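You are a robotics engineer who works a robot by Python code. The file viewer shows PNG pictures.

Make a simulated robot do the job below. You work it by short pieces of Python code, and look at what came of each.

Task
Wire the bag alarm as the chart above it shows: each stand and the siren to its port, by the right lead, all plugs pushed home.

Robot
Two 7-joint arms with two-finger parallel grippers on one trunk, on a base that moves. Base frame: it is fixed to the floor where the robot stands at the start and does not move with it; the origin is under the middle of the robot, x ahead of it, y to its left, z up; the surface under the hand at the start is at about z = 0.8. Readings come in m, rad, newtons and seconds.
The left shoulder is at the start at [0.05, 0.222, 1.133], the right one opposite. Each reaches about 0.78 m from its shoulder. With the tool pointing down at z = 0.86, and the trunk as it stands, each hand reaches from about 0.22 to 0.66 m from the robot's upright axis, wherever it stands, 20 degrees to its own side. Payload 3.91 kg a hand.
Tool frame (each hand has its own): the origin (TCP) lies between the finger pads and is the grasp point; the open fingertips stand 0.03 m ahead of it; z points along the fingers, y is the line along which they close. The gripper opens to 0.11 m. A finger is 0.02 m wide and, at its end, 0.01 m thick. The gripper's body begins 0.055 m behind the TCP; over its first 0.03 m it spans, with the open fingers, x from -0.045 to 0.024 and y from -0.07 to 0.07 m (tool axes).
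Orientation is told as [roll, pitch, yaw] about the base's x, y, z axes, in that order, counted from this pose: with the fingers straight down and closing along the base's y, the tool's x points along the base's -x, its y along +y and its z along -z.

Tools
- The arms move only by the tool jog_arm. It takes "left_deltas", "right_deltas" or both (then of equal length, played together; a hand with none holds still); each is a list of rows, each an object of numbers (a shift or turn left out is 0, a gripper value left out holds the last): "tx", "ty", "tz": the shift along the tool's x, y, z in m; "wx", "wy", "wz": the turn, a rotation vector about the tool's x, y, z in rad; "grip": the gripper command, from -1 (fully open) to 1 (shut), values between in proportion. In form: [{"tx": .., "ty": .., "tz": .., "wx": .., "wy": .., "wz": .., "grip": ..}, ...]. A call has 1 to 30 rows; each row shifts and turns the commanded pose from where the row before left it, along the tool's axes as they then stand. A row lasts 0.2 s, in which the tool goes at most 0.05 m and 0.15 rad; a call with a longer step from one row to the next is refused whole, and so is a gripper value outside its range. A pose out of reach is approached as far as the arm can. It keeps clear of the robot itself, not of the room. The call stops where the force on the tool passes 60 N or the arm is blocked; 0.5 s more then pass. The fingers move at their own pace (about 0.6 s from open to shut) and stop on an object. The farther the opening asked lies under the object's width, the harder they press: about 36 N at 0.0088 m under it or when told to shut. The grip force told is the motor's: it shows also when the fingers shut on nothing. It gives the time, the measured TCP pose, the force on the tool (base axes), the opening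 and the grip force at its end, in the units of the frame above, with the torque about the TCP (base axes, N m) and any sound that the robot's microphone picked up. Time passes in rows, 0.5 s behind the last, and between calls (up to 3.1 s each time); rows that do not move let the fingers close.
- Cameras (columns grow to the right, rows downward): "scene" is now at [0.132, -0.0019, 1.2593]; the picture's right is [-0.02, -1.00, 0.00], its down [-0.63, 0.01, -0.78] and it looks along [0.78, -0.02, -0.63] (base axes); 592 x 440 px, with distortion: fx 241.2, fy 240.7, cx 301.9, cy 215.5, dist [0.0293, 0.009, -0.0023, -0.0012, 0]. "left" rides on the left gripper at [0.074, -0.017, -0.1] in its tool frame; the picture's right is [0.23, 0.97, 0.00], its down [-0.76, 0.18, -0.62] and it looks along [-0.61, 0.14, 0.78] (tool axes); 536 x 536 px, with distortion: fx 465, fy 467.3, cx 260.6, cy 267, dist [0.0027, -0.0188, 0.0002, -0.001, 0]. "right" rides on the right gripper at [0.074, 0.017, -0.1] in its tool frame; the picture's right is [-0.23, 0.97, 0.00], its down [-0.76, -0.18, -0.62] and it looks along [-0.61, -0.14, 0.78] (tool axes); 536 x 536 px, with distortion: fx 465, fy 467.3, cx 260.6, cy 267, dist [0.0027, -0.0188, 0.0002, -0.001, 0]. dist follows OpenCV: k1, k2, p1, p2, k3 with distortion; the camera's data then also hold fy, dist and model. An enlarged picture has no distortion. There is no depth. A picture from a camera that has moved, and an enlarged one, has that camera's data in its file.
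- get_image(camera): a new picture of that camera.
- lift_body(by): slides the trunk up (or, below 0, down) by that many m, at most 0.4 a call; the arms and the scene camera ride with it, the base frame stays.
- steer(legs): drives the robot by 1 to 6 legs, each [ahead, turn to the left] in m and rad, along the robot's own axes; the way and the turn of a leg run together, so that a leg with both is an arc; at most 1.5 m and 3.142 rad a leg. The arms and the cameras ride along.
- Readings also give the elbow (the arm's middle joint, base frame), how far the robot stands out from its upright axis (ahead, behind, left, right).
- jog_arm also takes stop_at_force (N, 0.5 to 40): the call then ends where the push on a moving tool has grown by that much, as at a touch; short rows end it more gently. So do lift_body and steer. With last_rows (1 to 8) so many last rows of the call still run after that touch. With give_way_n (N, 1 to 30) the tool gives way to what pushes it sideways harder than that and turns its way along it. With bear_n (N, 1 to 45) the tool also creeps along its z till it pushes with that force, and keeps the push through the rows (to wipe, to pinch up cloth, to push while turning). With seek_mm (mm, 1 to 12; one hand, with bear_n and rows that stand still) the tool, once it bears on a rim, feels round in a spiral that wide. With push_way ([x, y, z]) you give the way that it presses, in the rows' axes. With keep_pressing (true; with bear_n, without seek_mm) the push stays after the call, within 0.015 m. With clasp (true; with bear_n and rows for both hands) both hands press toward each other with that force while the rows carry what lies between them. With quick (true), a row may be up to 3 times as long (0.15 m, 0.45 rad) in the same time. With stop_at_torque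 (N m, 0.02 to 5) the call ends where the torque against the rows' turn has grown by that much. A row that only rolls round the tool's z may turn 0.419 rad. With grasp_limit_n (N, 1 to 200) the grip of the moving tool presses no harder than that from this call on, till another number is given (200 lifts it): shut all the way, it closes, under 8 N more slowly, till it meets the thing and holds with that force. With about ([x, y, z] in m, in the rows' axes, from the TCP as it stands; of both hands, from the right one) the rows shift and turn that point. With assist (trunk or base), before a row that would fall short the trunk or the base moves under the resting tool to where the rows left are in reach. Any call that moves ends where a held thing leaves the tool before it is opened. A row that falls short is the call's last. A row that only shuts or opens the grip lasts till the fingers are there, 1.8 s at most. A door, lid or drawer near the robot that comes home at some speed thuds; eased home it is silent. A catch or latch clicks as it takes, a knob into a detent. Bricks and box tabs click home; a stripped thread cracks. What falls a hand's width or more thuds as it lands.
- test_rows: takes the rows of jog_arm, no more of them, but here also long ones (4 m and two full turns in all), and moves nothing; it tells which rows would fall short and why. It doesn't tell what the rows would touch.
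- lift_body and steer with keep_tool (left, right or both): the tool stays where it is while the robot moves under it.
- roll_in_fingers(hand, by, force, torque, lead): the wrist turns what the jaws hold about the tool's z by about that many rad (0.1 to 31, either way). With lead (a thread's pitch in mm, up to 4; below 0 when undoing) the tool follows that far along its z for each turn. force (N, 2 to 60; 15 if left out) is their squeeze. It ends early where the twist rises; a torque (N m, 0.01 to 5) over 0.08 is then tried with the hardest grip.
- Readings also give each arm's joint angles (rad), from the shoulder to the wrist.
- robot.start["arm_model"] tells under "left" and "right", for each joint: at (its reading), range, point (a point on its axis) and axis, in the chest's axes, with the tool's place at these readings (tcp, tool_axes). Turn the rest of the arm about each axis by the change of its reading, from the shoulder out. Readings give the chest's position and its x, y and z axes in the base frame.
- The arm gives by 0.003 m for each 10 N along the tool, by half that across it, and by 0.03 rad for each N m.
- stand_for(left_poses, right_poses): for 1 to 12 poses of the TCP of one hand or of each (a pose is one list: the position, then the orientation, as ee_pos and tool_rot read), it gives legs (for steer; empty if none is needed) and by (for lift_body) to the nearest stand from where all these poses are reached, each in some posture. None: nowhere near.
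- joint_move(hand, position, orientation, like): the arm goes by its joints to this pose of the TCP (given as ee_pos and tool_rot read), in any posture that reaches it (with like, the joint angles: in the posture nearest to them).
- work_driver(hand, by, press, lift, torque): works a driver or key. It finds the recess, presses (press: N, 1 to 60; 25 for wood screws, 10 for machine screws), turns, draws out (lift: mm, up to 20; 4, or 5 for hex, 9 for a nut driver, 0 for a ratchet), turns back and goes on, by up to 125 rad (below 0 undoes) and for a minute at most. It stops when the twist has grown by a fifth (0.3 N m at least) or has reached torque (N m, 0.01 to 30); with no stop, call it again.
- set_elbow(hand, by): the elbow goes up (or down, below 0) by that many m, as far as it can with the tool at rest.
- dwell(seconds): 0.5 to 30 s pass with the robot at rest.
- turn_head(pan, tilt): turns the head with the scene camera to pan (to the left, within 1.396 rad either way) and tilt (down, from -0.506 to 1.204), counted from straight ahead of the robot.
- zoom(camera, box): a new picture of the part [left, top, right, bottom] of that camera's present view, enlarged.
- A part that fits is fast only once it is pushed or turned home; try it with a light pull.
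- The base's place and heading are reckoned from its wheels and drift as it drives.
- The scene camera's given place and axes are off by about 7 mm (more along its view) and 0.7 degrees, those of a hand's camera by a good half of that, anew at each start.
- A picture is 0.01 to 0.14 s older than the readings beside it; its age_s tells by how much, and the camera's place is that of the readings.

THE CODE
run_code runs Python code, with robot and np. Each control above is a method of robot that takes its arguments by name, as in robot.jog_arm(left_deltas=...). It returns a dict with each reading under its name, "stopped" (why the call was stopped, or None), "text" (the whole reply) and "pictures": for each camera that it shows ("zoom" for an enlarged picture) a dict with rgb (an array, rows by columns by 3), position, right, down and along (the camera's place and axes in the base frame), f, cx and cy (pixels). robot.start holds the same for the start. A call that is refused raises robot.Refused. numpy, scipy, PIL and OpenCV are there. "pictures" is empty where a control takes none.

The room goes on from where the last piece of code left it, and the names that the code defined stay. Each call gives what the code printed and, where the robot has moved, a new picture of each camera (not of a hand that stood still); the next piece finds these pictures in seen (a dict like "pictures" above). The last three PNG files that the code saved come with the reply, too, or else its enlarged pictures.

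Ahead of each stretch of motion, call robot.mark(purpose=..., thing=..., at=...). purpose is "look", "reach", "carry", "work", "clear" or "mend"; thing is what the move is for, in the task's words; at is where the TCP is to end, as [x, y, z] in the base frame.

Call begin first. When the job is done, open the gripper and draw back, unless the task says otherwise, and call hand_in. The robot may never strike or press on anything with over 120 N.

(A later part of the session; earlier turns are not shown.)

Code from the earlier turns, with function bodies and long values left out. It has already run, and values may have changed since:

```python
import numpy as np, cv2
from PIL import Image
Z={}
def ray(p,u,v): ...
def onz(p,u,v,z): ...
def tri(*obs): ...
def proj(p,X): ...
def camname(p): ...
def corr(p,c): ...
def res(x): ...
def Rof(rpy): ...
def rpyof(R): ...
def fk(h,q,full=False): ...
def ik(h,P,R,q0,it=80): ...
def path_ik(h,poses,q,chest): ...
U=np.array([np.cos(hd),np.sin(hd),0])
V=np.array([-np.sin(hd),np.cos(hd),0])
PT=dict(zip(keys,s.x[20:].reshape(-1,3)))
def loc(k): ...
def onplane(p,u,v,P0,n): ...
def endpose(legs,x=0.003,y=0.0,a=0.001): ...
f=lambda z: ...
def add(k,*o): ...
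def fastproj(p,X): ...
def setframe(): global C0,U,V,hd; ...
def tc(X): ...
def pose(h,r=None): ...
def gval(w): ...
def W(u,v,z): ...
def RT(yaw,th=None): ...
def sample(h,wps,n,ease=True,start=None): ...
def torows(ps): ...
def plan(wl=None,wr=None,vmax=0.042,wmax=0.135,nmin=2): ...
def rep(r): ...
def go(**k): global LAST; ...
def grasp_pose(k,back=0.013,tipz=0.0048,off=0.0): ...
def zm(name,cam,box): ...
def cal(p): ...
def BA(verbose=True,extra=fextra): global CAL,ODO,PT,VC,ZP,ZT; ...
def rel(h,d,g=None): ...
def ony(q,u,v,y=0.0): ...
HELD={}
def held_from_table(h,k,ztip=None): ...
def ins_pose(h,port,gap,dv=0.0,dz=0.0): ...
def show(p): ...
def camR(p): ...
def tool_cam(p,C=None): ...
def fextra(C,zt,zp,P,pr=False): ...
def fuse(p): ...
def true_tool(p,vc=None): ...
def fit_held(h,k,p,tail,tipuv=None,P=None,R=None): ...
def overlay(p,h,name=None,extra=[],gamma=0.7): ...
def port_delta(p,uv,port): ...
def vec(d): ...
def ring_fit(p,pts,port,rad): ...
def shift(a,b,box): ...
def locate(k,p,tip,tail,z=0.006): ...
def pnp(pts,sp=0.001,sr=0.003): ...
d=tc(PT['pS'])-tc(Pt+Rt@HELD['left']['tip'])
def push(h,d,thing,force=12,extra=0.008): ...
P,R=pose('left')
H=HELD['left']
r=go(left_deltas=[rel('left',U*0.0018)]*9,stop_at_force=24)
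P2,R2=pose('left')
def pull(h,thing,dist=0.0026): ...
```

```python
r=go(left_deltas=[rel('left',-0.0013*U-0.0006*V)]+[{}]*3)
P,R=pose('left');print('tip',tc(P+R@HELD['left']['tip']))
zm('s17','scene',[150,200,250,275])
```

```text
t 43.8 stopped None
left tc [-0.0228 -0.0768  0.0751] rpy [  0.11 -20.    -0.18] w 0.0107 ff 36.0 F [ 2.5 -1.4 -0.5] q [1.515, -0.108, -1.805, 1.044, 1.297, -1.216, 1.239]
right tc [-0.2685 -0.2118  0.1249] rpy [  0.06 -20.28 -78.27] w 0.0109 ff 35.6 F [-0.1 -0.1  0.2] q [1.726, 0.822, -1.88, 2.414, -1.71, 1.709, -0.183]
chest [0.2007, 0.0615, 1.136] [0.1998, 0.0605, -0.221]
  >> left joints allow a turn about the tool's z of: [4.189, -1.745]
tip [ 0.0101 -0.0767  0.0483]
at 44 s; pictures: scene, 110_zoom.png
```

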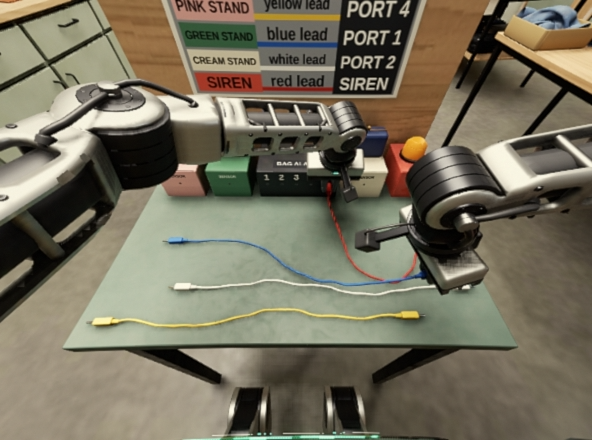

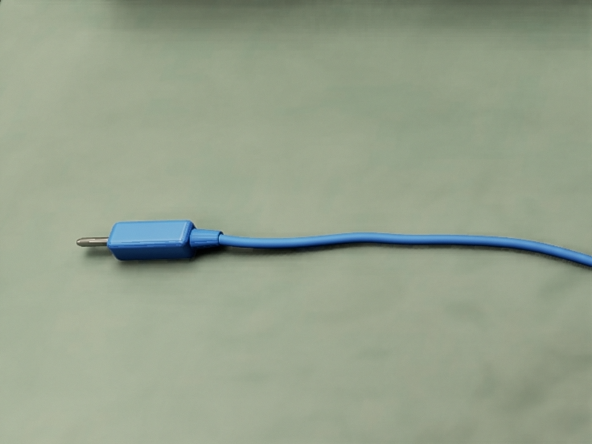

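```python
a,b=locate('bL',Z['s17'],(77,242.5),(221,238))
PT['bL_tip'],PT['bL_tail']=a,b
GL=grasp_pose('bL');P,R=pose('left')
robot.mark(purpose="clear", thing="red plug in the SIREN port", at=(P+[0,0,0.035]-0.018*U).tolist())
LAST=robot.jog_arm(left_deltas=[dict(grip=gval(0.028)),dict(grip=gval(0.028))]);P,R=pose('left')
hov=GL[0]+[0,0,0.05]
wl=[(0.16,P-0.018*U+[0,0,0.032]+0.004*V,RT(np.radians(4))),(0.6,W(-0.10,0.12,0.115),RT(np.radians(52))),(1,hov,GL[1],0.03)]
pl=plan(wl,None,vmax=0.048,wmax=0.148);print(len(pl['left_deltas']))
robot.mark(purpose="reach", thing="blue lead's left plug", at=GL[0].tolist())
r=go(**pl)
zm('l18','left',[150,0,400,250]);zm('s18','scene',[300,150,440,255])
```

```text
bL tip [-0.1426  0.2974  0.006 ] tail [-0.1403  0.2436  0.006 ] len 0.053847099378191356 | map [-0.1423  0.2966  0.0059] [-0.1407  0.2428  0.006 ] yaw 92.39423485085673
20
t 49.1 stopped None
left tc [-0.14    0.2601  0.0812] rpy [  0.17 -19.77  92.3 ] w 0.0289 ff 0.1 F [-0.2 -0.  -0.4] q [1.609, 0.808, -1.873, 1.843, 1.361, -1.606, 2.663]
right tc [-0.2687 -0.2118  0.1249] rpy [  0.06 -20.28 -78.27] w 0.0109 ff 35.5 F [-0.7 -0.6 -1.2] q [1.728, 0.822, -1.876, 2.414, -1.707, 1.71, -0.183]
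chest [0.2014, 0.0617, 1.1353] [0.1998, 0.0605, -0.221]
  >> left joints allow a turn about the tool's z of: [5.585, -0.349]
at 49 s; pictures: scene, left, 114_zoom.png, 115_zoom.png
```

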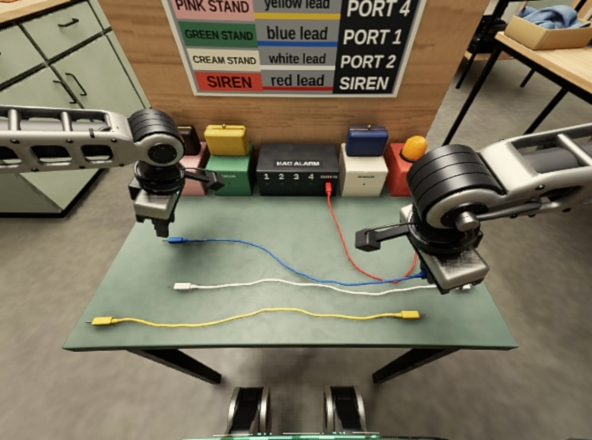

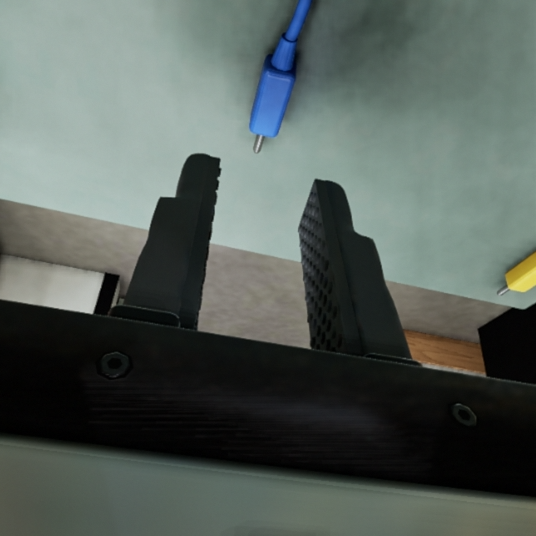

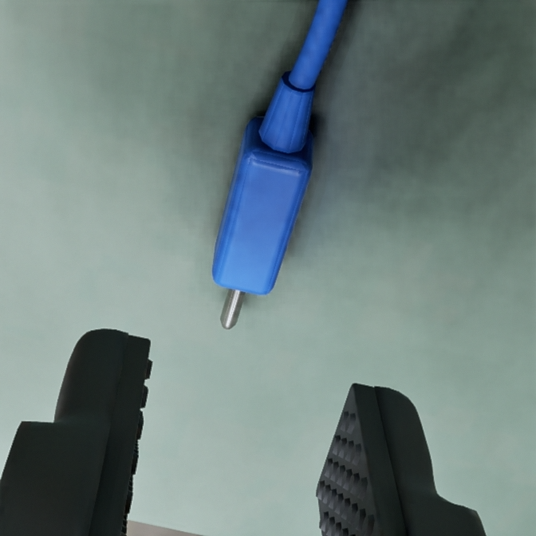

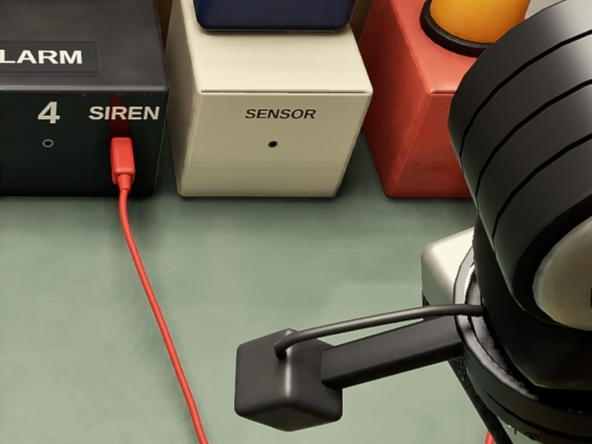

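```python
Pt,Rt=pnp([(Z['l18'],PT['bL_tip'],(227.5,326),0.0005),(Z['l18'],PT['bL_tail'],(299,82),0.0005)])
P,R=pose('left');tgt=P+(GL[0]-Pt)+[0,0,-0.001];print(tc(GL[0]),tc(tgt))
pl=plan([(1,tgt,GL[1],0.026)],None,vmax=0.018)
robot.mark(purpose="reach", thing="blue lead's left plug", at=GL[0].tolist())
r=go(**pl)
zm('l19','left',[170,90,350,270])
```

```text
left pnp tool [-0.1405  0.2592  0.0817] read [-0.14    0.2601  0.0812] rpy [  0.0677 -19.7571  92.3739] res [ 0.   0.4 -0.1 -0.5  0.1 -0.4 -0.1 -0.   0.  -0.1]
[-0.141   0.2602  0.033 ] [-0.1405  0.261   0.0315]
t 50.3 stopped None
left tc [-0.1408  0.2618  0.0328] rpy [  0.17 -19.77  92.3 ] w 0.0267 ff 0.1 F [ 0.4 -0.1  1. ] q [1.539, 0.778, -1.937, 1.791, 1.297, -1.506, 2.677]
right tc [-0.2685 -0.2117  0.1251] rpy [  0.17 -20.28 -78.27] w 0.0109 ff 36.1 F [ 0.3 -0.3 -0.4] q [1.735, 0.824, -1.871, 2.416, -1.696, 1.716, -0.187]
chest [0.2015, 0.0631, 1.1321] [0.1998, 0.0605, -0.221]
  >> left joints allow a turn about the tool's z of: [5.76, -0.349]
at 50 s; pictures: scene, left, 118_zoom.png
```

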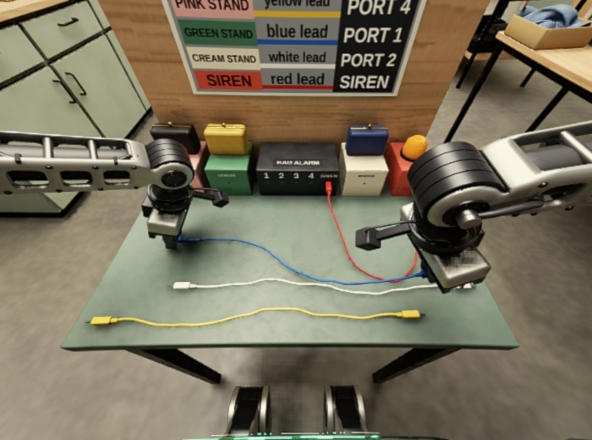

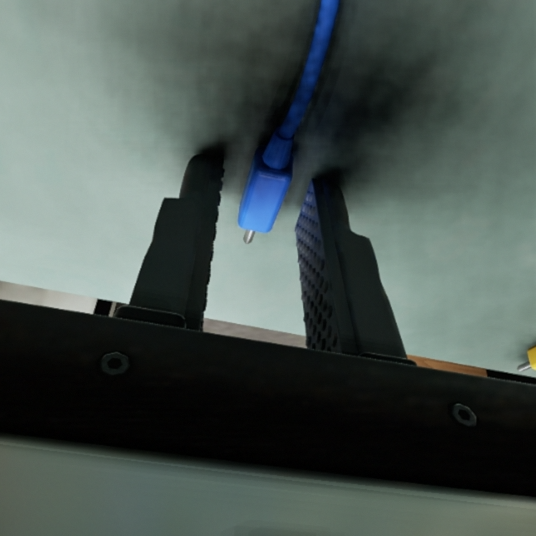

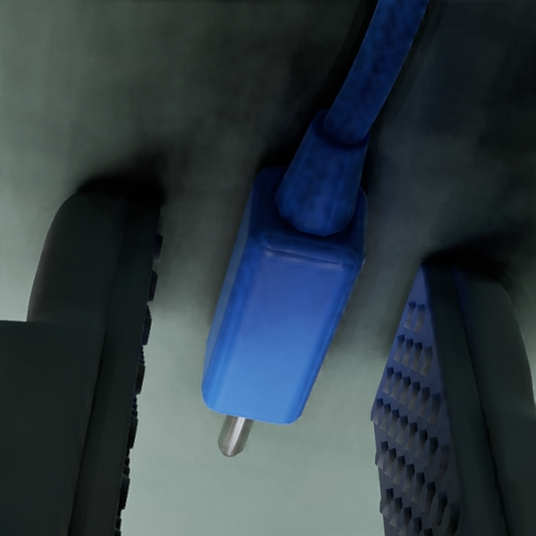

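```python
Pt,Rt=pnp([(Z['l19'],PT['bL_tip'],(230.5,451),0.0005),(Z['l19'],PT['bL_tail'],(342,129),0.0005)])
r=go(left_deltas=[dict(grip=gval(0.015)),dict(grip=1.0),dict(grip=1.0)])
zm('l20','left',[170,90,350,270])
```

```text
left pnp tool [-0.1407  0.2621  0.0327] read [-0.1408  0.2618  0.0328] rpy [  0.1635 -19.7603  92.2894] res [-0.1  0.2 -0.1 -0.4  0.5 -0.4 -0.2 -0.  -0.  -0.1]
t 51.5 stopped None
left tc [-0.1408  0.2617  0.0327] rpy [  0.17 -19.77  92.3 ] w 0.0109 ff 36.2 F [ 0.5 -0.9 -0.2] q [1.538, 0.778, -1.937, 1.791, 1.295, -1.506, 2.679]
right tc [-0.2686 -0.2117  0.1249] rpy [  0.06 -20.28 -78.27] w 0.0109 ff 36.4 F [0.5 0.  0. ] q [1.735, 0.824, -1.871, 2.416, -1.696, 1.716, -0.185]
chest [0.2015, 0.0631, 1.132] [0.1998, 0.0605, -0.221]
  >> left joints allow a turn about the tool's z of: [5.585, -0.349]
at 52 s; pictures: scene, left, 121_zoom.png
```

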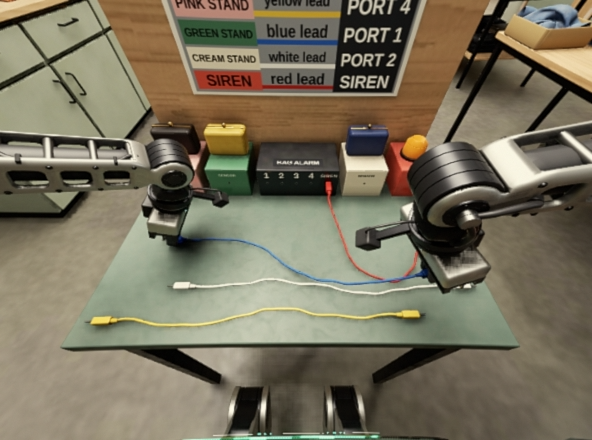

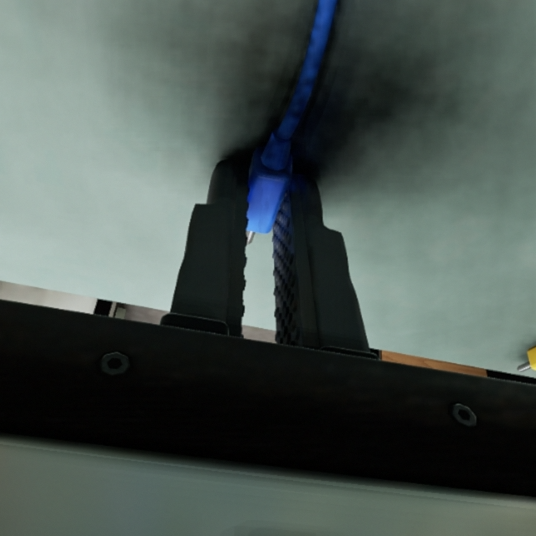

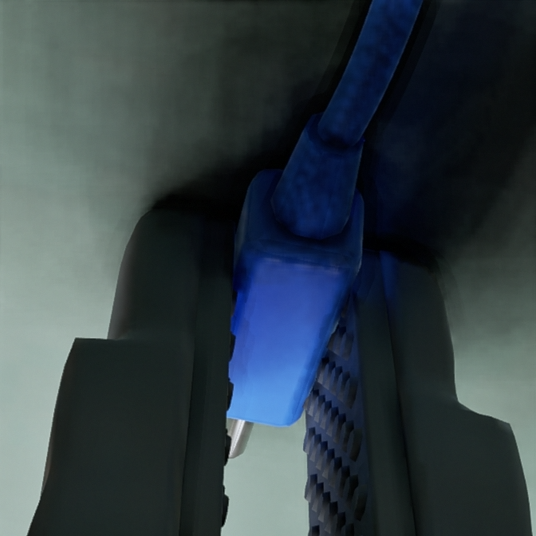

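```python
fit_held('left','bL',Z['l20'],(337,131),P=Pt,R=Rt)
PRp=ins_pose('right','p1',0.033,dv=0.009)
wl=[(0.25,W(-0.13,0.255,0.075),RT(np.radians(75))),(1,W(-0.08,0.265,0.085),RT(np.radians(5)))]
wr=[(0.35,W(-0.17,-0.12,0.135),RT(np.radians(-52))),(0.72,W(-0.10,0.02,0.115),RT(np.radians(-18))),(1,PRp[0],PRp[1])]
pl=plan(wl,wr,vmax=0.04);print(len(pl['left_deltas']),robot.test_rows(**pl)['text'])
robot.mark(purpose="carry", thing="blue lead's plug to port 1", at=PRp[0].tolist())
r=go(**pl)
zm('r21','right',[170,110,400,340])
```

```text
left prior [-0.0243  0.0003  0.0371] fit [-0.0247 -0.      0.037 ] [ 0.1 -0.1 -0.4 -0.1 -0.1]
17 every row is in reach
t 55.3 stopped None
left tc [-0.081   0.2644  0.0846] rpy [  0.23 -20.23   5.38] w 0.0109 ff 36.3 F [-0.6 -0.2  0.4] q [1.702, 0.981, -1.965, 1.881, 1.222, -1.1, 1.101]
right tc [-0.0709  0.0825  0.0758] rpy [  0.11 -20.05  -0.06] w 0.0109 ff 35.7 F [ 0.3 -0.3 -0.1] q [1.564, -0.063, -1.831, 1.286, -1.862, 1.258, -1.689]
chest [0.2005, 0.0623, 1.1305] [0.1998, 0.0605, -0.221]
  >> left joints allow a turn about the tool's z of: [4.189, -1.92]
  >> right joints allow a turn about the tool's z of: [5.061, -1.222]
at 55 s; pictures: scene, right, left, 125_zoom.png
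```

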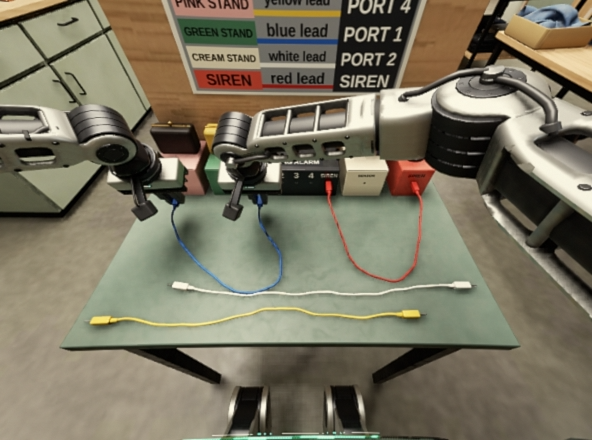

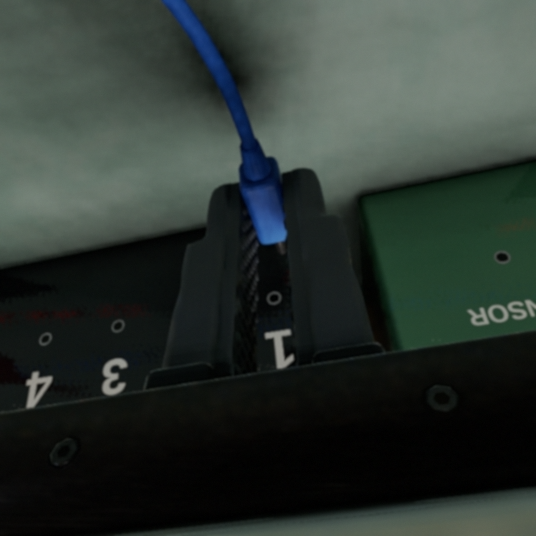

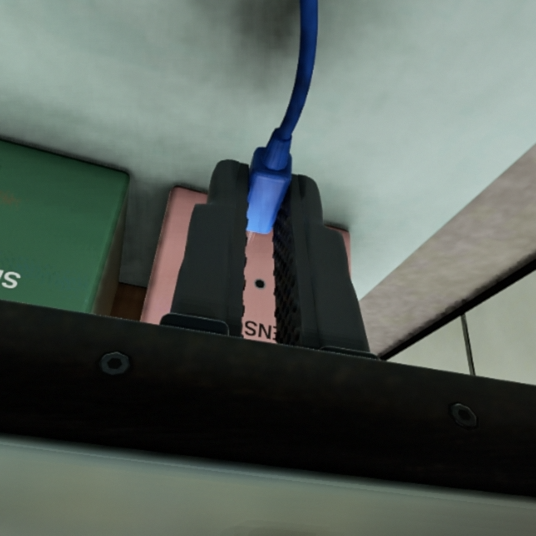

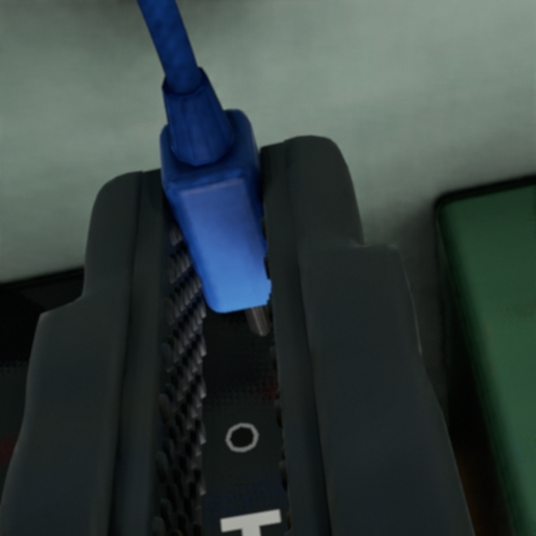

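```python
from scipy import ndimage as ndi
NZ=[0]
def find_port(h,port,dbg=None):
    """zoom on a port, rectify onto the devices' face and find its ring"""
    p0=dict(seen[h]) if h not in FRESH else FRESH[h];p0['cam']=h;c=proj(cal(p0),PT[port])
    x0=int(np.clip(c[0]-45,0,446));y0=int(np.clip(c[1]-45,0,446));NZ[0]+=1
    p=zm('auto%d'%NZ[0],h,[x0,y0,x0+90,y0+90]);fuse(p);q=cal(p)
    g=np.arange(-90,91)*0.0001;t=tc(PT[port]);vv,zz=np.meshgrid(g,g)
    X=W(*t)[None,None]+vv[...,None]*V+zz[...,None]*np.array([0,0,1.])-q['position'];w=X@q['along']
    mu=(q['cx']+q['f']*(X@q['right'])/w).astype(np.float32);mv=(q['cy']+q['f']*(X@q['down'])/w).astype(np.float32)
    im=cv2.remap(p['rgb'].astype(np.float32).mean(2),mu,mv,cv2.INTER_LINEAR,borderMode=cv2.BORDER_REPLICATE)
    ri=30 if port in('pS','p_siren') else 20
    k=np.arange(-40,41);rr=np.hypot(*np.meshgrid(k,k))
    A=np.exp(-((rr-(ri+3.5))/2.2)**2);B=np.exp(-((rr-(ri-4.5))/2.2)**2);T=(A/A.sum()-B/B.sum()).astype(np.float32)
    sc=cv2.filter2D(im,-1,T);sc[:45]=sc[-45:]=-9;sc[:,:45]=sc[:,-45:]=-9
    i,j=np.unravel_index(sc.argmax(),sc.shape)
    m=np.clip(sc[i-8:i+9,j-8:j+9]-0.7*sc.max(),0,None);ci,cj=ndi.center_of_mass(m);i+=ci-8;j+=cj-8
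    uv=fastproj(q,W(t[0],t[1]+(j-90)*1e-4,t[2]+(i-90)*1e-4))
    a=np.clip(255*(im/im.max())**0.7,0,255).astype(np.uint8);a=cv2.cvtColor(a,cv2.COLOR_GRAY2RGB);cv2.circle(a,(int(j*16),int(i*16)),(ri+9)*16,(0,255,0),1,cv2.LINE_AA,4)
    if dbg is not None:dbg.append(a[::-1,::-1])
    return p,PT[port],uv
FRESH={}
def measure(h,port,others,own=True,extra=[]):
    FRESH[h]=robot.get_image(camera=h)['pictures'][h];dbg=[]
    pts=[find_port(h,port,dbg)+(0.0001,)] if own else []
    pts+=[find_port(h,k,dbg)+(0.0002,) for k in others]+extra
    if dbg:Image.fromarray(np.hstack(dbg)).save('rings.png')
    Pt,Rt=pnp(pts);d=tc(PT[port])-tc(Pt+Rt@HELD[h]['tip']);print('port - tip (u,v,z) mm',d*1000);return d
q=tool_cam(Z['r21']);H=HELD['right'];print('tail pred',fastproj(q,H['tip']-H['L']*H['ax']),'seen (183,83)','tip',fastproj(q,H['tip']-0.001*H['ax']),'seen (262,330)')
d=measure('right','p1',['p3','p4','p_green'])
```

```text
tail pred [183.7273  84.8165] seen (183,83) tip [262.9214 330.5812] seen (262,330)
right pnp tool [-0.0722  0.0839  0.0759] read [-0.0709  0.0825  0.0758] rpy [  0.0824 -20.0424  -0.1885] res [ 0.5 -0.3 -0.2  0.1 -0.5 -0.  -0.2  0.1 -1.2  1.5 -0.4  0.1 -0.5  0.1]
port - tip (u,v,z) mm [ 34.0528 -10.0333  -1.0177]
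at 55 s; pictures: rings.png
```

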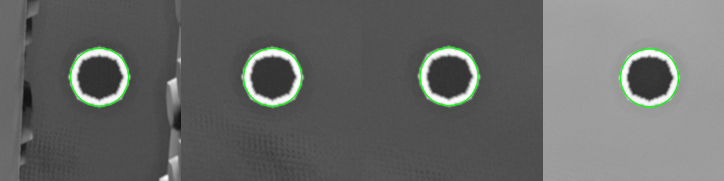

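```python
def approach(h,d,thing,gap=0.003):
    P,R=pose(h);tgt=P+vec(d-[gap,0,0]);w=[(0.6,P+vec(d*[0.55,0.85,0.85]),RT(0)),(1,tgt,RT(0))]
    pl=plan(w,None,vmax=0.010) if h=='left' else plan(None,w,vmax=0.010)
    robot.mark(purpose="carry", thing=thing, at=tgt.tolist());return go(**pl)
r=approach('right',d,"blue lead's plug to port 1")
d=measure('right','p1',['p2','p3','p4','p_green'][1:],own=False)
p=zm('r22','right',[235,205,325,295]);H=HELD['right'];overlay(p,'right',extra=[(H['tip']+d[0]*H['ax'],0.0029)])
```

```text
t 56.7 stopped None
left tc [-0.081   0.2642  0.0845] rpy [  0.34 -20.28   4.98] w 0.0109 ff 35.9 F [-0.5 -0.4  0.3] q [1.7, 0.983, -1.965, 1.881, 1.223, -1.096, 1.093]
right tc [-0.0402  0.0733  0.0734] rpy [  0.11 -20.05  -0.18] w 0.0109 ff 36.6 F [-0.3  0.  -0.4] q [1.548, -0.065, -1.826, 1.166, -1.841, 1.227, -1.806]
chest [0.2004, 0.0622, 1.1305] [0.1998, 0.0605, -0.221]
  >> right joints allow a turn about the tool's z of: [5.236, -1.222]
right pnp tool [-0.0424  0.0744  0.0755] read [-0.0402  0.0733  0.0734] rpy [  0.3887 -20.0601  -0.3087] res [-0.8 -0.4  0.2 -0.   0.7  0.3 -2.2  1.8  1.4  0.3  0.5  1.3]
port - tip (u,v,z) mm [ 4.2376 -0.6203 -0.5865]
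at 57 s; pictures: scene, right, rings.png, right_ov.png
```

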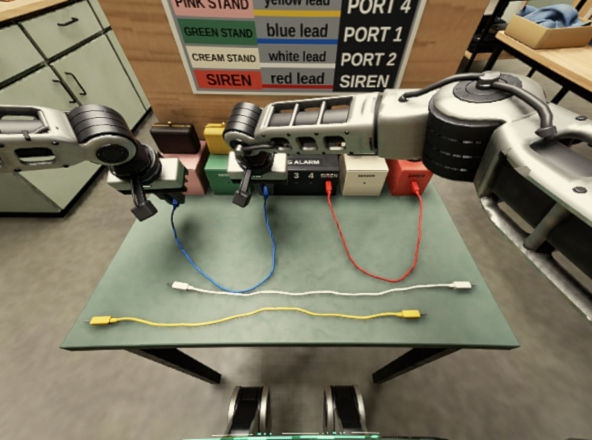

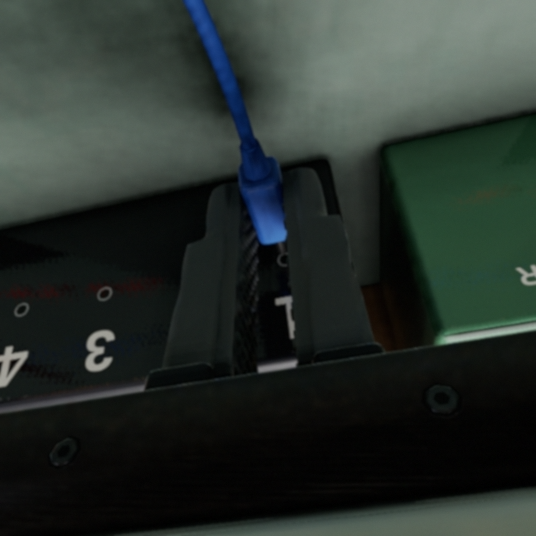

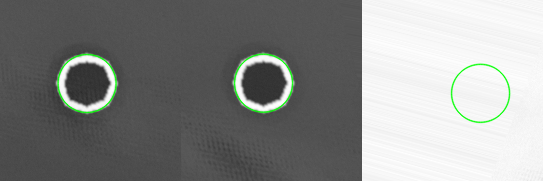

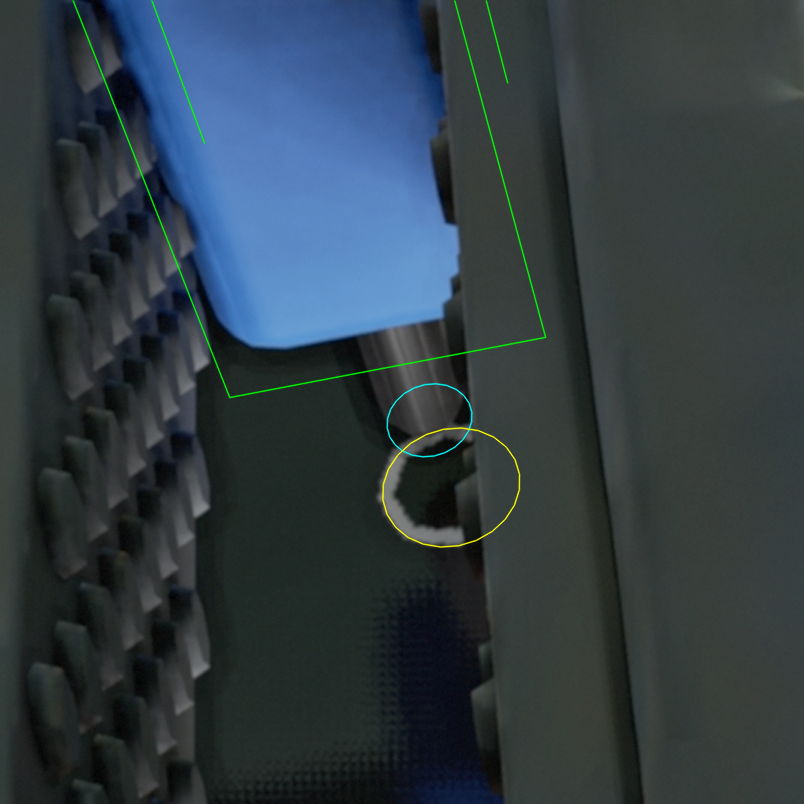

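```python
uv=ring_fit(Z['r22'],np.array([(379,497),(398,453),(440,428),(400,530),(432,548)])/1.5,'p1',0.00295)
d=measure('right','p1',['p3','p4'],own=False,extra=[(Z['r22'],PT['p1'],uv,0.0001)])
```

```text
ring resid mm [ 0.0956 -0.0269 -0.0234 -0.101   0.0208]
right pnp tool [-0.0413  0.0737  0.0742] read [-0.0402  0.0733  0.0734] rpy [  0.0588 -20.0499  -0.1827] res [-0.1  0.3 -0.3  0.   0.3 -0.2 -1.3  0.9  0.1 -0.  -0.4 -0.2]
port - tip (u,v,z) mm [3.1696 0.1994 0.6868]
at 57 s; pictures: rings.png
```

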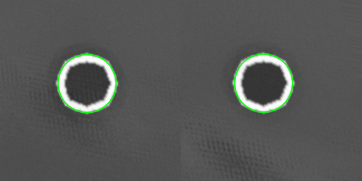

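```python
push('right',np.array([0.0035,0.0001,0.0004]),"blue lead's plug into port 1",force=22,extra=0.016)
p=zm('r23','right',[180,110,360,290])
```

```text
t 60.8 stopped stopped in row 18 (right hand): the force on the tool changed by as much as was asked; the commanded pose now lies on the row's line, as far along as the tool got
left tc [-0.0814  0.2642  0.0854] rpy [  0.34 -20.28   4.98] w 0.0109 ff 36.0 F [-0.5  0.2  1. ] q [1.7, 0.983, -1.965, 1.883, 1.223, -1.098, 1.094]
right tc [-0.0228  0.0742  0.0757] rpy [ -0.52 -19.48  -0.06] w 0.0109 ff 36.1 F [-6.  -2.6  3.6] q [1.536, -0.105, -1.815, 1.038, -1.81, 1.229, -1.901]
chest [0.2009, 0.0619, 1.1303] [0.2, 0.0605, -0.221]
  >> right joints allow a turn about the tool's z of: [5.061, -1.047]
  >> heard: snap
  >> stopped in row 18 (right hand): the force on the tool changed by as much as was asked; the commanded pose now lies on the row's line, as far along as the tool got
tip [0.0151 0.0736 0.0481] tip moved mm [17.158   0.6154  1.9237] expected 17.5 moment [-0.06, -0.02, -0.04]
at 61 s; pictures: scene, right, 143_zoom.png
```

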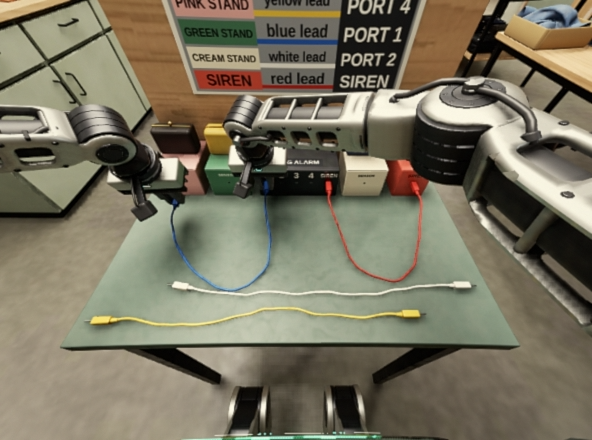

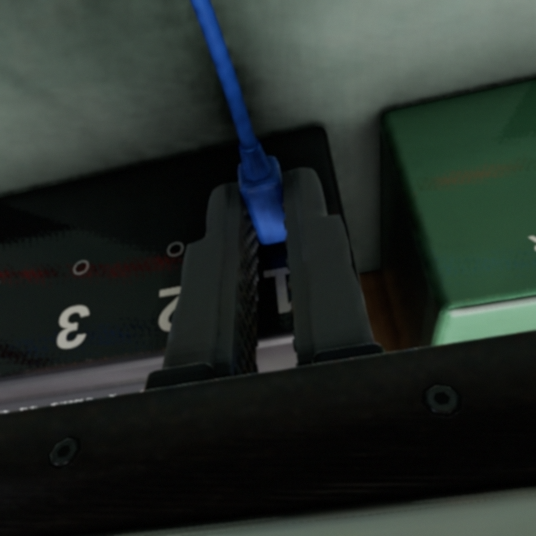

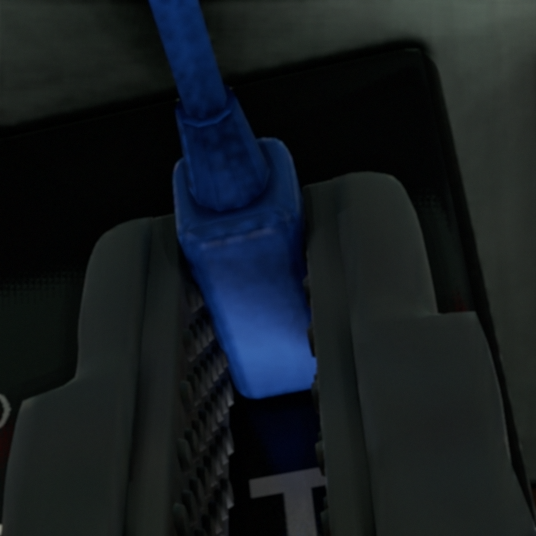

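```python
pull('right',"light pull on the blue plug in port 1",dist=0.0042)
zm('s24','scene',[400,250,500,325]);zm('s24b','scene',[150,250,300,325])
```

```text
t 62.1 stopped None
left tc [-0.081   0.2641  0.0849] rpy [  0.34 -20.28   4.98] w 0.0109 ff 35.8 F [ 0.6 -0.3  0. ] q [1.7, 0.983, -1.965, 1.883, 1.223, -1.098, 1.094]
right tc [-0.0232  0.0739  0.0753] rpy [  0.   -20.45  -0.01] w 0.0109 ff 35.4 F [ 2.7 -0.6  4.1] q [1.538, -0.093, -1.819, 1.068, -1.827, 1.215, -1.878]
chest [0.2015, 0.0624, 1.1308] [0.1998, 0.0605, -0.221]
  >> right joints allow a turn about the tool's z of: [5.236, -1.047]
tip [0.0151 0.0737 0.0484] moved mm [0.0231 0.0775 0.2441]
at 62 s; pictures: scene, 146_zoom.png, 147_zoom.png
```

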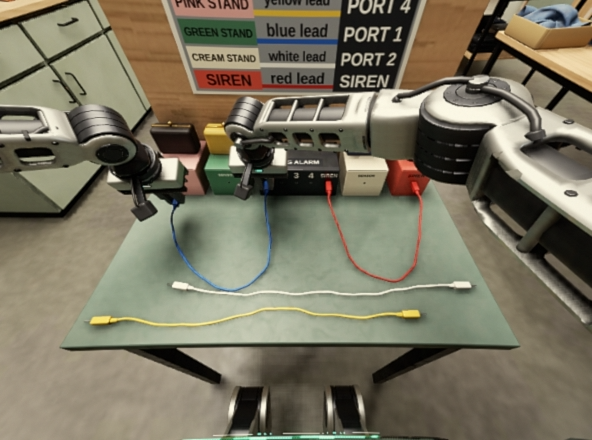

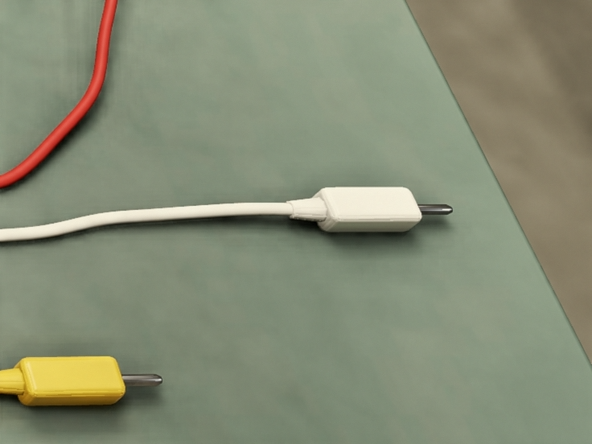

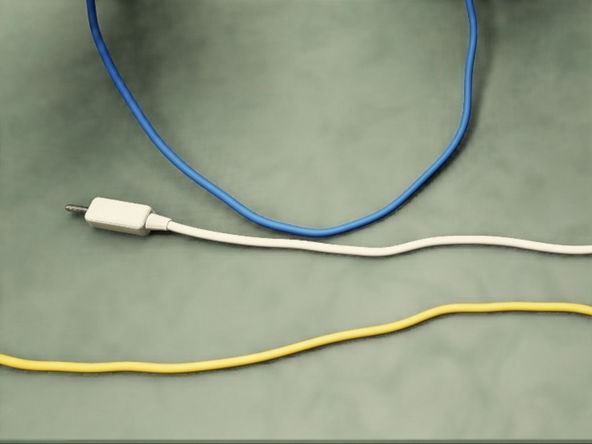

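```python
a,b=locate('wR',Z['s24'],(453,209),(289,208.5));a2,b2=locate('yR',Z['s24'],(162,380),(0,381))
GR=grasp_pose('wR');P,R=pose('right')
robot.mark(purpose="clear", thing="blue plug in port 1", at=(P+[0,0,0.035]-0.018*U).tolist())
LAST=robot.jog_arm(right_deltas=[dict(grip=gval(0.026)),dict(grip=gval(0.026))]);P,R=pose('right');PL,RL=pose('left')
hov=GR[0]+[0,0,0.05]
wr=[(0.16,P-0.018*U+[0,0,0.034]-0.003*V,RT(np.radians(-4))),(0.55,W(-0.13,-0.11,0.125),RT(np.radians(-46))),(1,hov,GR[1],0.03)]
PLp=ins_pose('left','p_green',0.033,dv=-0.0105)
wl=[(0.36,PL+0.004*U-0.004*V,RL),(1,PLp[0],PLp[1])]
pl=plan(wl,wr,vmax=0.049,wmax=0.148);print(len(pl['left_deltas']),robot.test_rows(**pl)['text'])
robot.mark(purpose="carry", thing="blue lead's plug to the green stand", at=PLp[0].tolist())
r=go(**pl)
zm('r25','right',[150,0,400,250]);zm('l25','left',[170,110,400,340])
```

```text
wR tip [-0.2473 -0.3509  0.006 ] tail [-0.2472 -0.2964  0.006 ] len 0.0545231705462677 | map [-0.2476 -0.3511  0.006 ] [-0.2478 -0.2972  0.006 ] yaw -90.06538996896947
yR tip [-0.3025 -0.236   0.006 ] tail [-0.3029 -0.1861  0.006 ] len 0.049812029101615425 | map [-0.3026 -0.2364  0.006 ] [-0.3033 -0.1826  0.006 ] yaw -89.59067781073257
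20 every row is in reach
t 67.7 stopped None
left tc [-0.0674  0.156   0.0752] rpy [  0.11 -20.11  -0.01] w 0.0109 ff 36.2 F [-0.7  0.2 -0.9] q [1.639, 0.677, -1.922, 1.799, 1.206, -1.122, 1.237]
right tc [-0.25   -0.3134  0.0853] rpy [ -0.29 -19.94 -89.5 ] w 0.029 ff 0.1 F [ 0.  -0.1  0.3] q [1.686, 1.192, -1.983, 2.311, -1.887, 1.637, -0.426]
chest [0.2015, 0.0623, 1.131] [0.1998, 0.0605, -0.221]
  >> left joints allow a turn about the tool's z of: [4.363, -1.92]
  >> right joints allow a turn about the tool's z of: [3.491, -2.618]
at 68 s; pictures: scene, right, left, 152_zoom.png, 153_zoom.png
```

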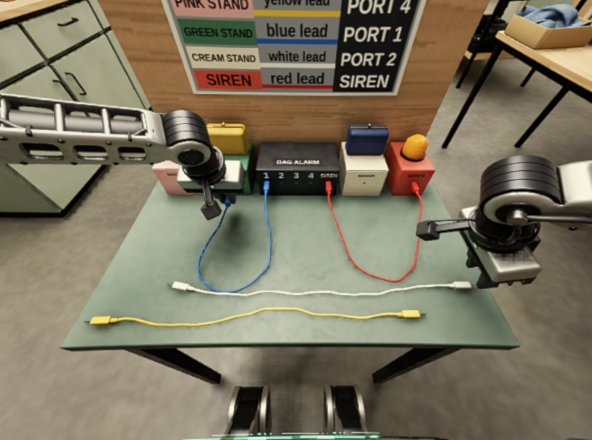

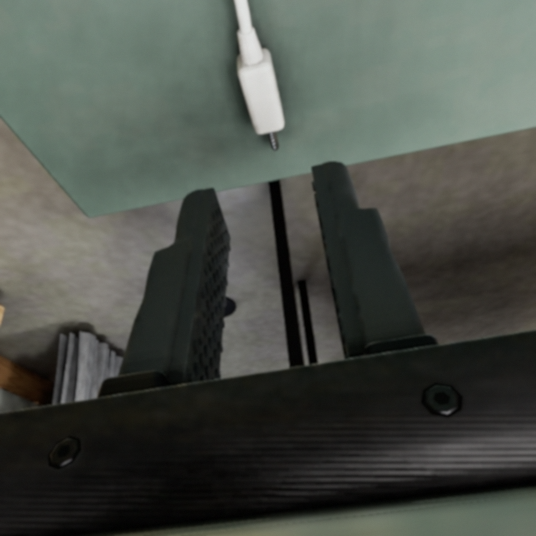

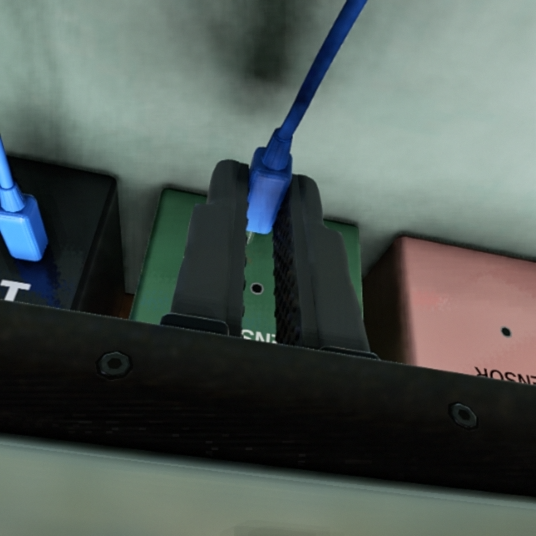

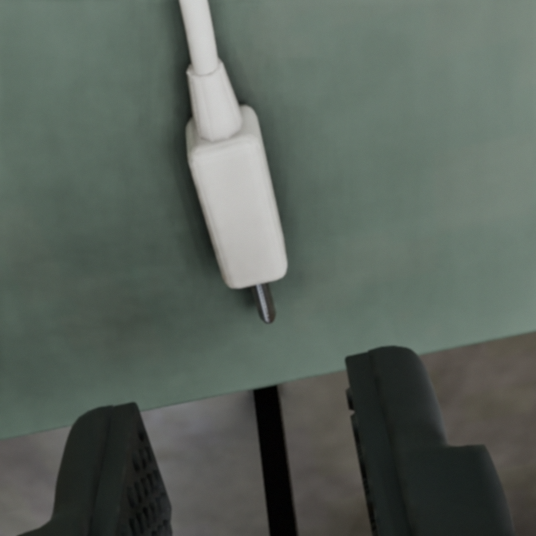

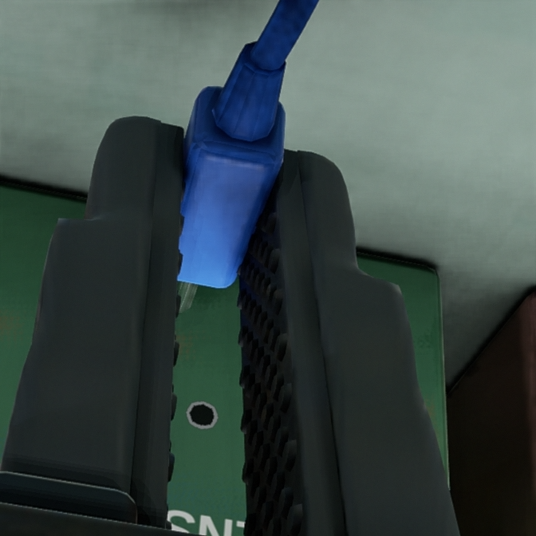

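```python
q=tool_cam(Z['l25']);H=HELD['left'];print('tail pred',fastproj(q,H['tip']-H['L']*H['ax']),'seen (265,57)')
d=measure('left','p_green',['p_pink'])
Pt,Rt=pnp([(Z['r25'],PT['wR_tip'],(268,320),0.0005),(Z['r25'],PT['wR_tail'],(205,68),0.0005)])
GR=grasp_pose('wR',tipz=0.005);P,R=pose('right');tgt=P+(GR[0]-Pt);print(tc(GR[0]),tc(tgt))
PL,RL=pose('left');tl=PL+vec(d-[0.003,0,0])
pl=plan([(0.6,PL+vec(d*[0.55,0.85,0.85]),RT(0)),(1,tl,RT(0))],[(1,tgt,GR[1],0.026)],vmax=0.016)
robot.mark(purpose="carry", thing="blue lead's plug to the green stand", at=tl.tolist())
r=go(**pl)
zm('r26','right',[170,90,350,270]);zm('l26','left',[205,200,295,290])
```

```text
tail pred [263.6614  56.483 ] seen (265,57)
left pnp tool [-0.0689  0.1565  0.0746] read [-0.0674  0.156   0.0752] rpy [  0.0389 -20.0643   0.0033] res [-0.  -0.1  0.1 -0.1 -0.8  0.5 -0.8  0.2  0.3 -0.2]
port - tip (u,v,z) mm [33.0534 10.9701 -0.5558]
right pnp tool [-0.2497 -0.3133  0.0856] read [-0.25   -0.3134  0.0853] rpy [ -0.2633 -19.917  -89.5521] res [ 0.4  0.2 -0.2 -0.5  0.7  0.6 -0.3  0.1  0.1  0. ]
[-0.2477 -0.3139  0.0332] [-0.248  -0.314   0.0329]
t 69.2 stopped None
left tc [-0.0398  0.1683  0.0741] rpy [  0.   -20.05  -0.06] w 0.0109 ff 36.5 F [ 0.9 -0.6 -0.1] q [1.621, 0.66, -1.902, 1.674, 1.251, -1.094, 1.122]
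right tc [-0.2483 -0.3167  0.0334] rpy [ -0.46 -20.   -89.96] w 0.0259 ff 0.0 F [-0.1  0.1  0.1] q [1.553, 1.14, -2.035, 2.232, -2.016, 1.529, -0.382]
chest [0.2015, 0.0625, 1.131] [0.1998, 0.0605, -0.221]
  >> left joints allow a turn about the tool's z of: [4.189, -1.92]
  >> right joints allow a turn about the tool's z of: [3.491, -2.618]
at 69 s; pictures: scene, right, left, rings.png
```

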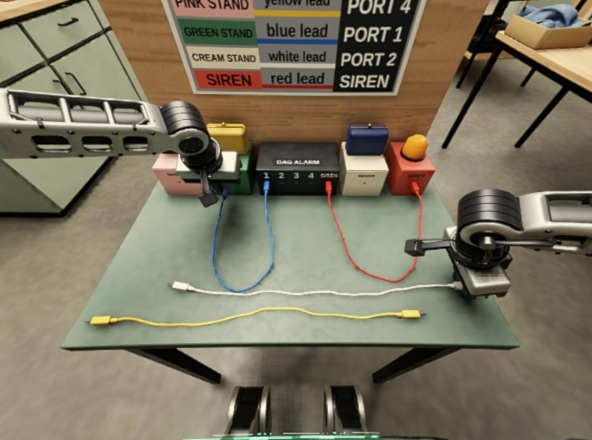

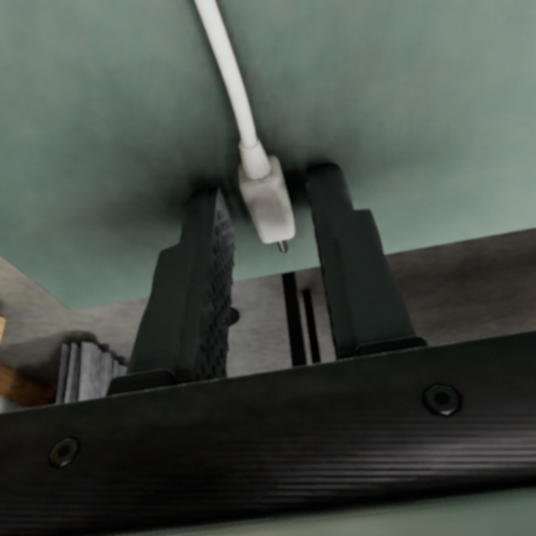

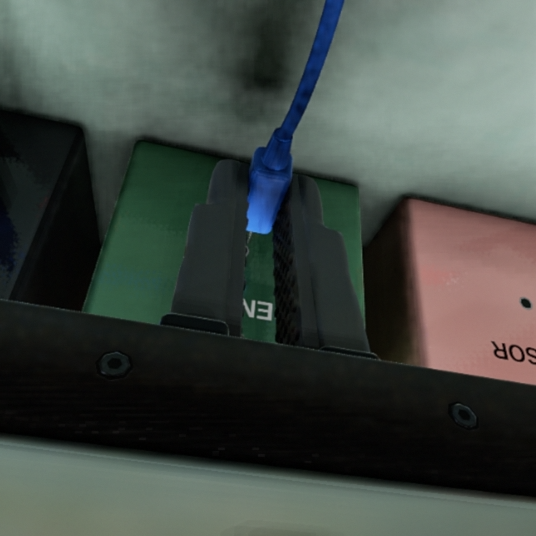

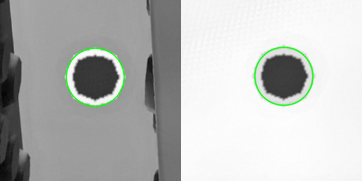

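```python
d=measure('left','p_green',['p_pink'],own=False)
H=HELD['left'];overlay(Z['l26'],'left',extra=[(H['tip']+d[0]*H['ax'],0.0029)])
Image.fromarray(Z['r26']['rgb']).save('r26.png')
```

```text
left pnp tool [-0.0402  0.1687  0.0736] read [-0.0398  0.1683  0.0741] rpy [ -0.0643 -19.9503  -0.0096] res [ 0.1 -0.1 -0.7  0.5 -0.6  0.1  0.2 -0.3]
port - tip (u,v,z) mm [ 4.4313 -1.1177  0.5066]
at 69 s; pictures: rings.png, left_ov.png, r26.png
```

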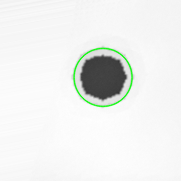

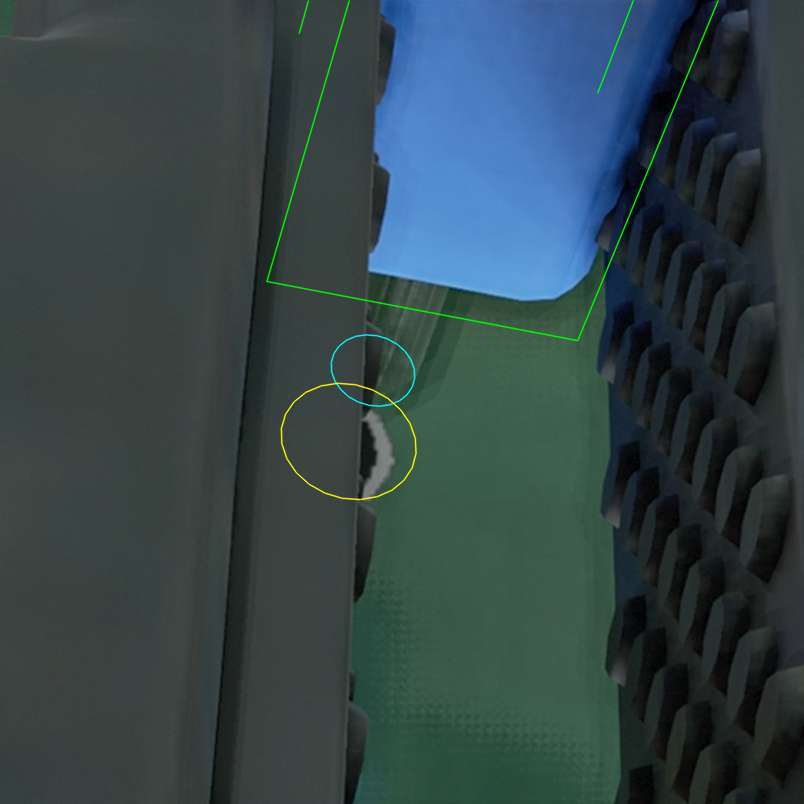

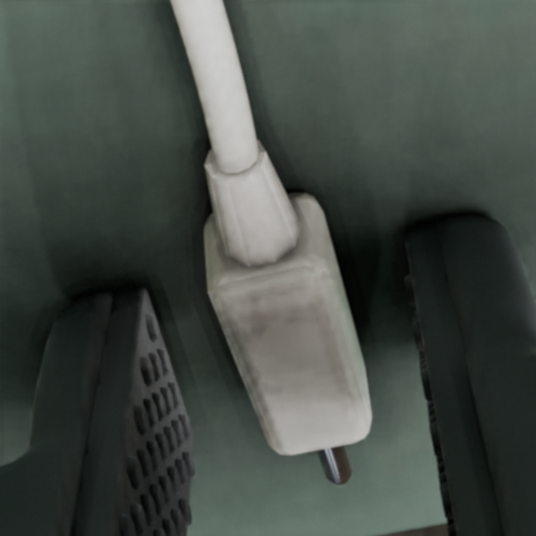

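```python
push('left',np.array([0.0044,-0.0012,0.0004]),"blue lead's plug into the green stand",force=22,extra=0.016)
p=zm('l27','left',[170,110,350,290]);zm('r27','right',[170,90,350,270])
```

```text
t 73.3 stopped stopped in row 18 (left hand): the force on the tool changed by as much as was asked; the commanded pose now lies on the row's line, as far along as the tool got
left tc [-0.0206  0.1659  0.0758] rpy [  0.06 -19.25   0.22] w 0.0109 ff 36.3 F [-6.3  2.4  2.3] q [1.616, 0.613, -1.895, 1.567, 1.306, -1.087, 1.058]
right tc [-0.2485 -0.3168  0.0337] rpy [ -0.34 -20.   -89.96] w 0.0259 ff 0.1 F [ 0.8 -0.2  0.7] q [1.552, 1.138, -2.037, 2.231, -2.018, 1.527, -0.382]
chest [0.2008, 0.0617, 1.1324] [0.2, 0.0604, -0.221]
  >> left joints allow a turn about the tool's z of: [4.014, -1.92]
  >> heard: snap
  >> stopped in row 18 (left hand): the force on the tool changed by as much as was asked; the commanded pose now lies on the row's line, as far along as the tool got
tip [0.0148 0.166  0.049 ] tip moved mm [18.7741 -2.2227  1.2008] expected 18.4 moment [0.09, -0.02, 0.06]
at 73 s; pictures: scene, left, 165_zoom.png, 166_zoom.png
```

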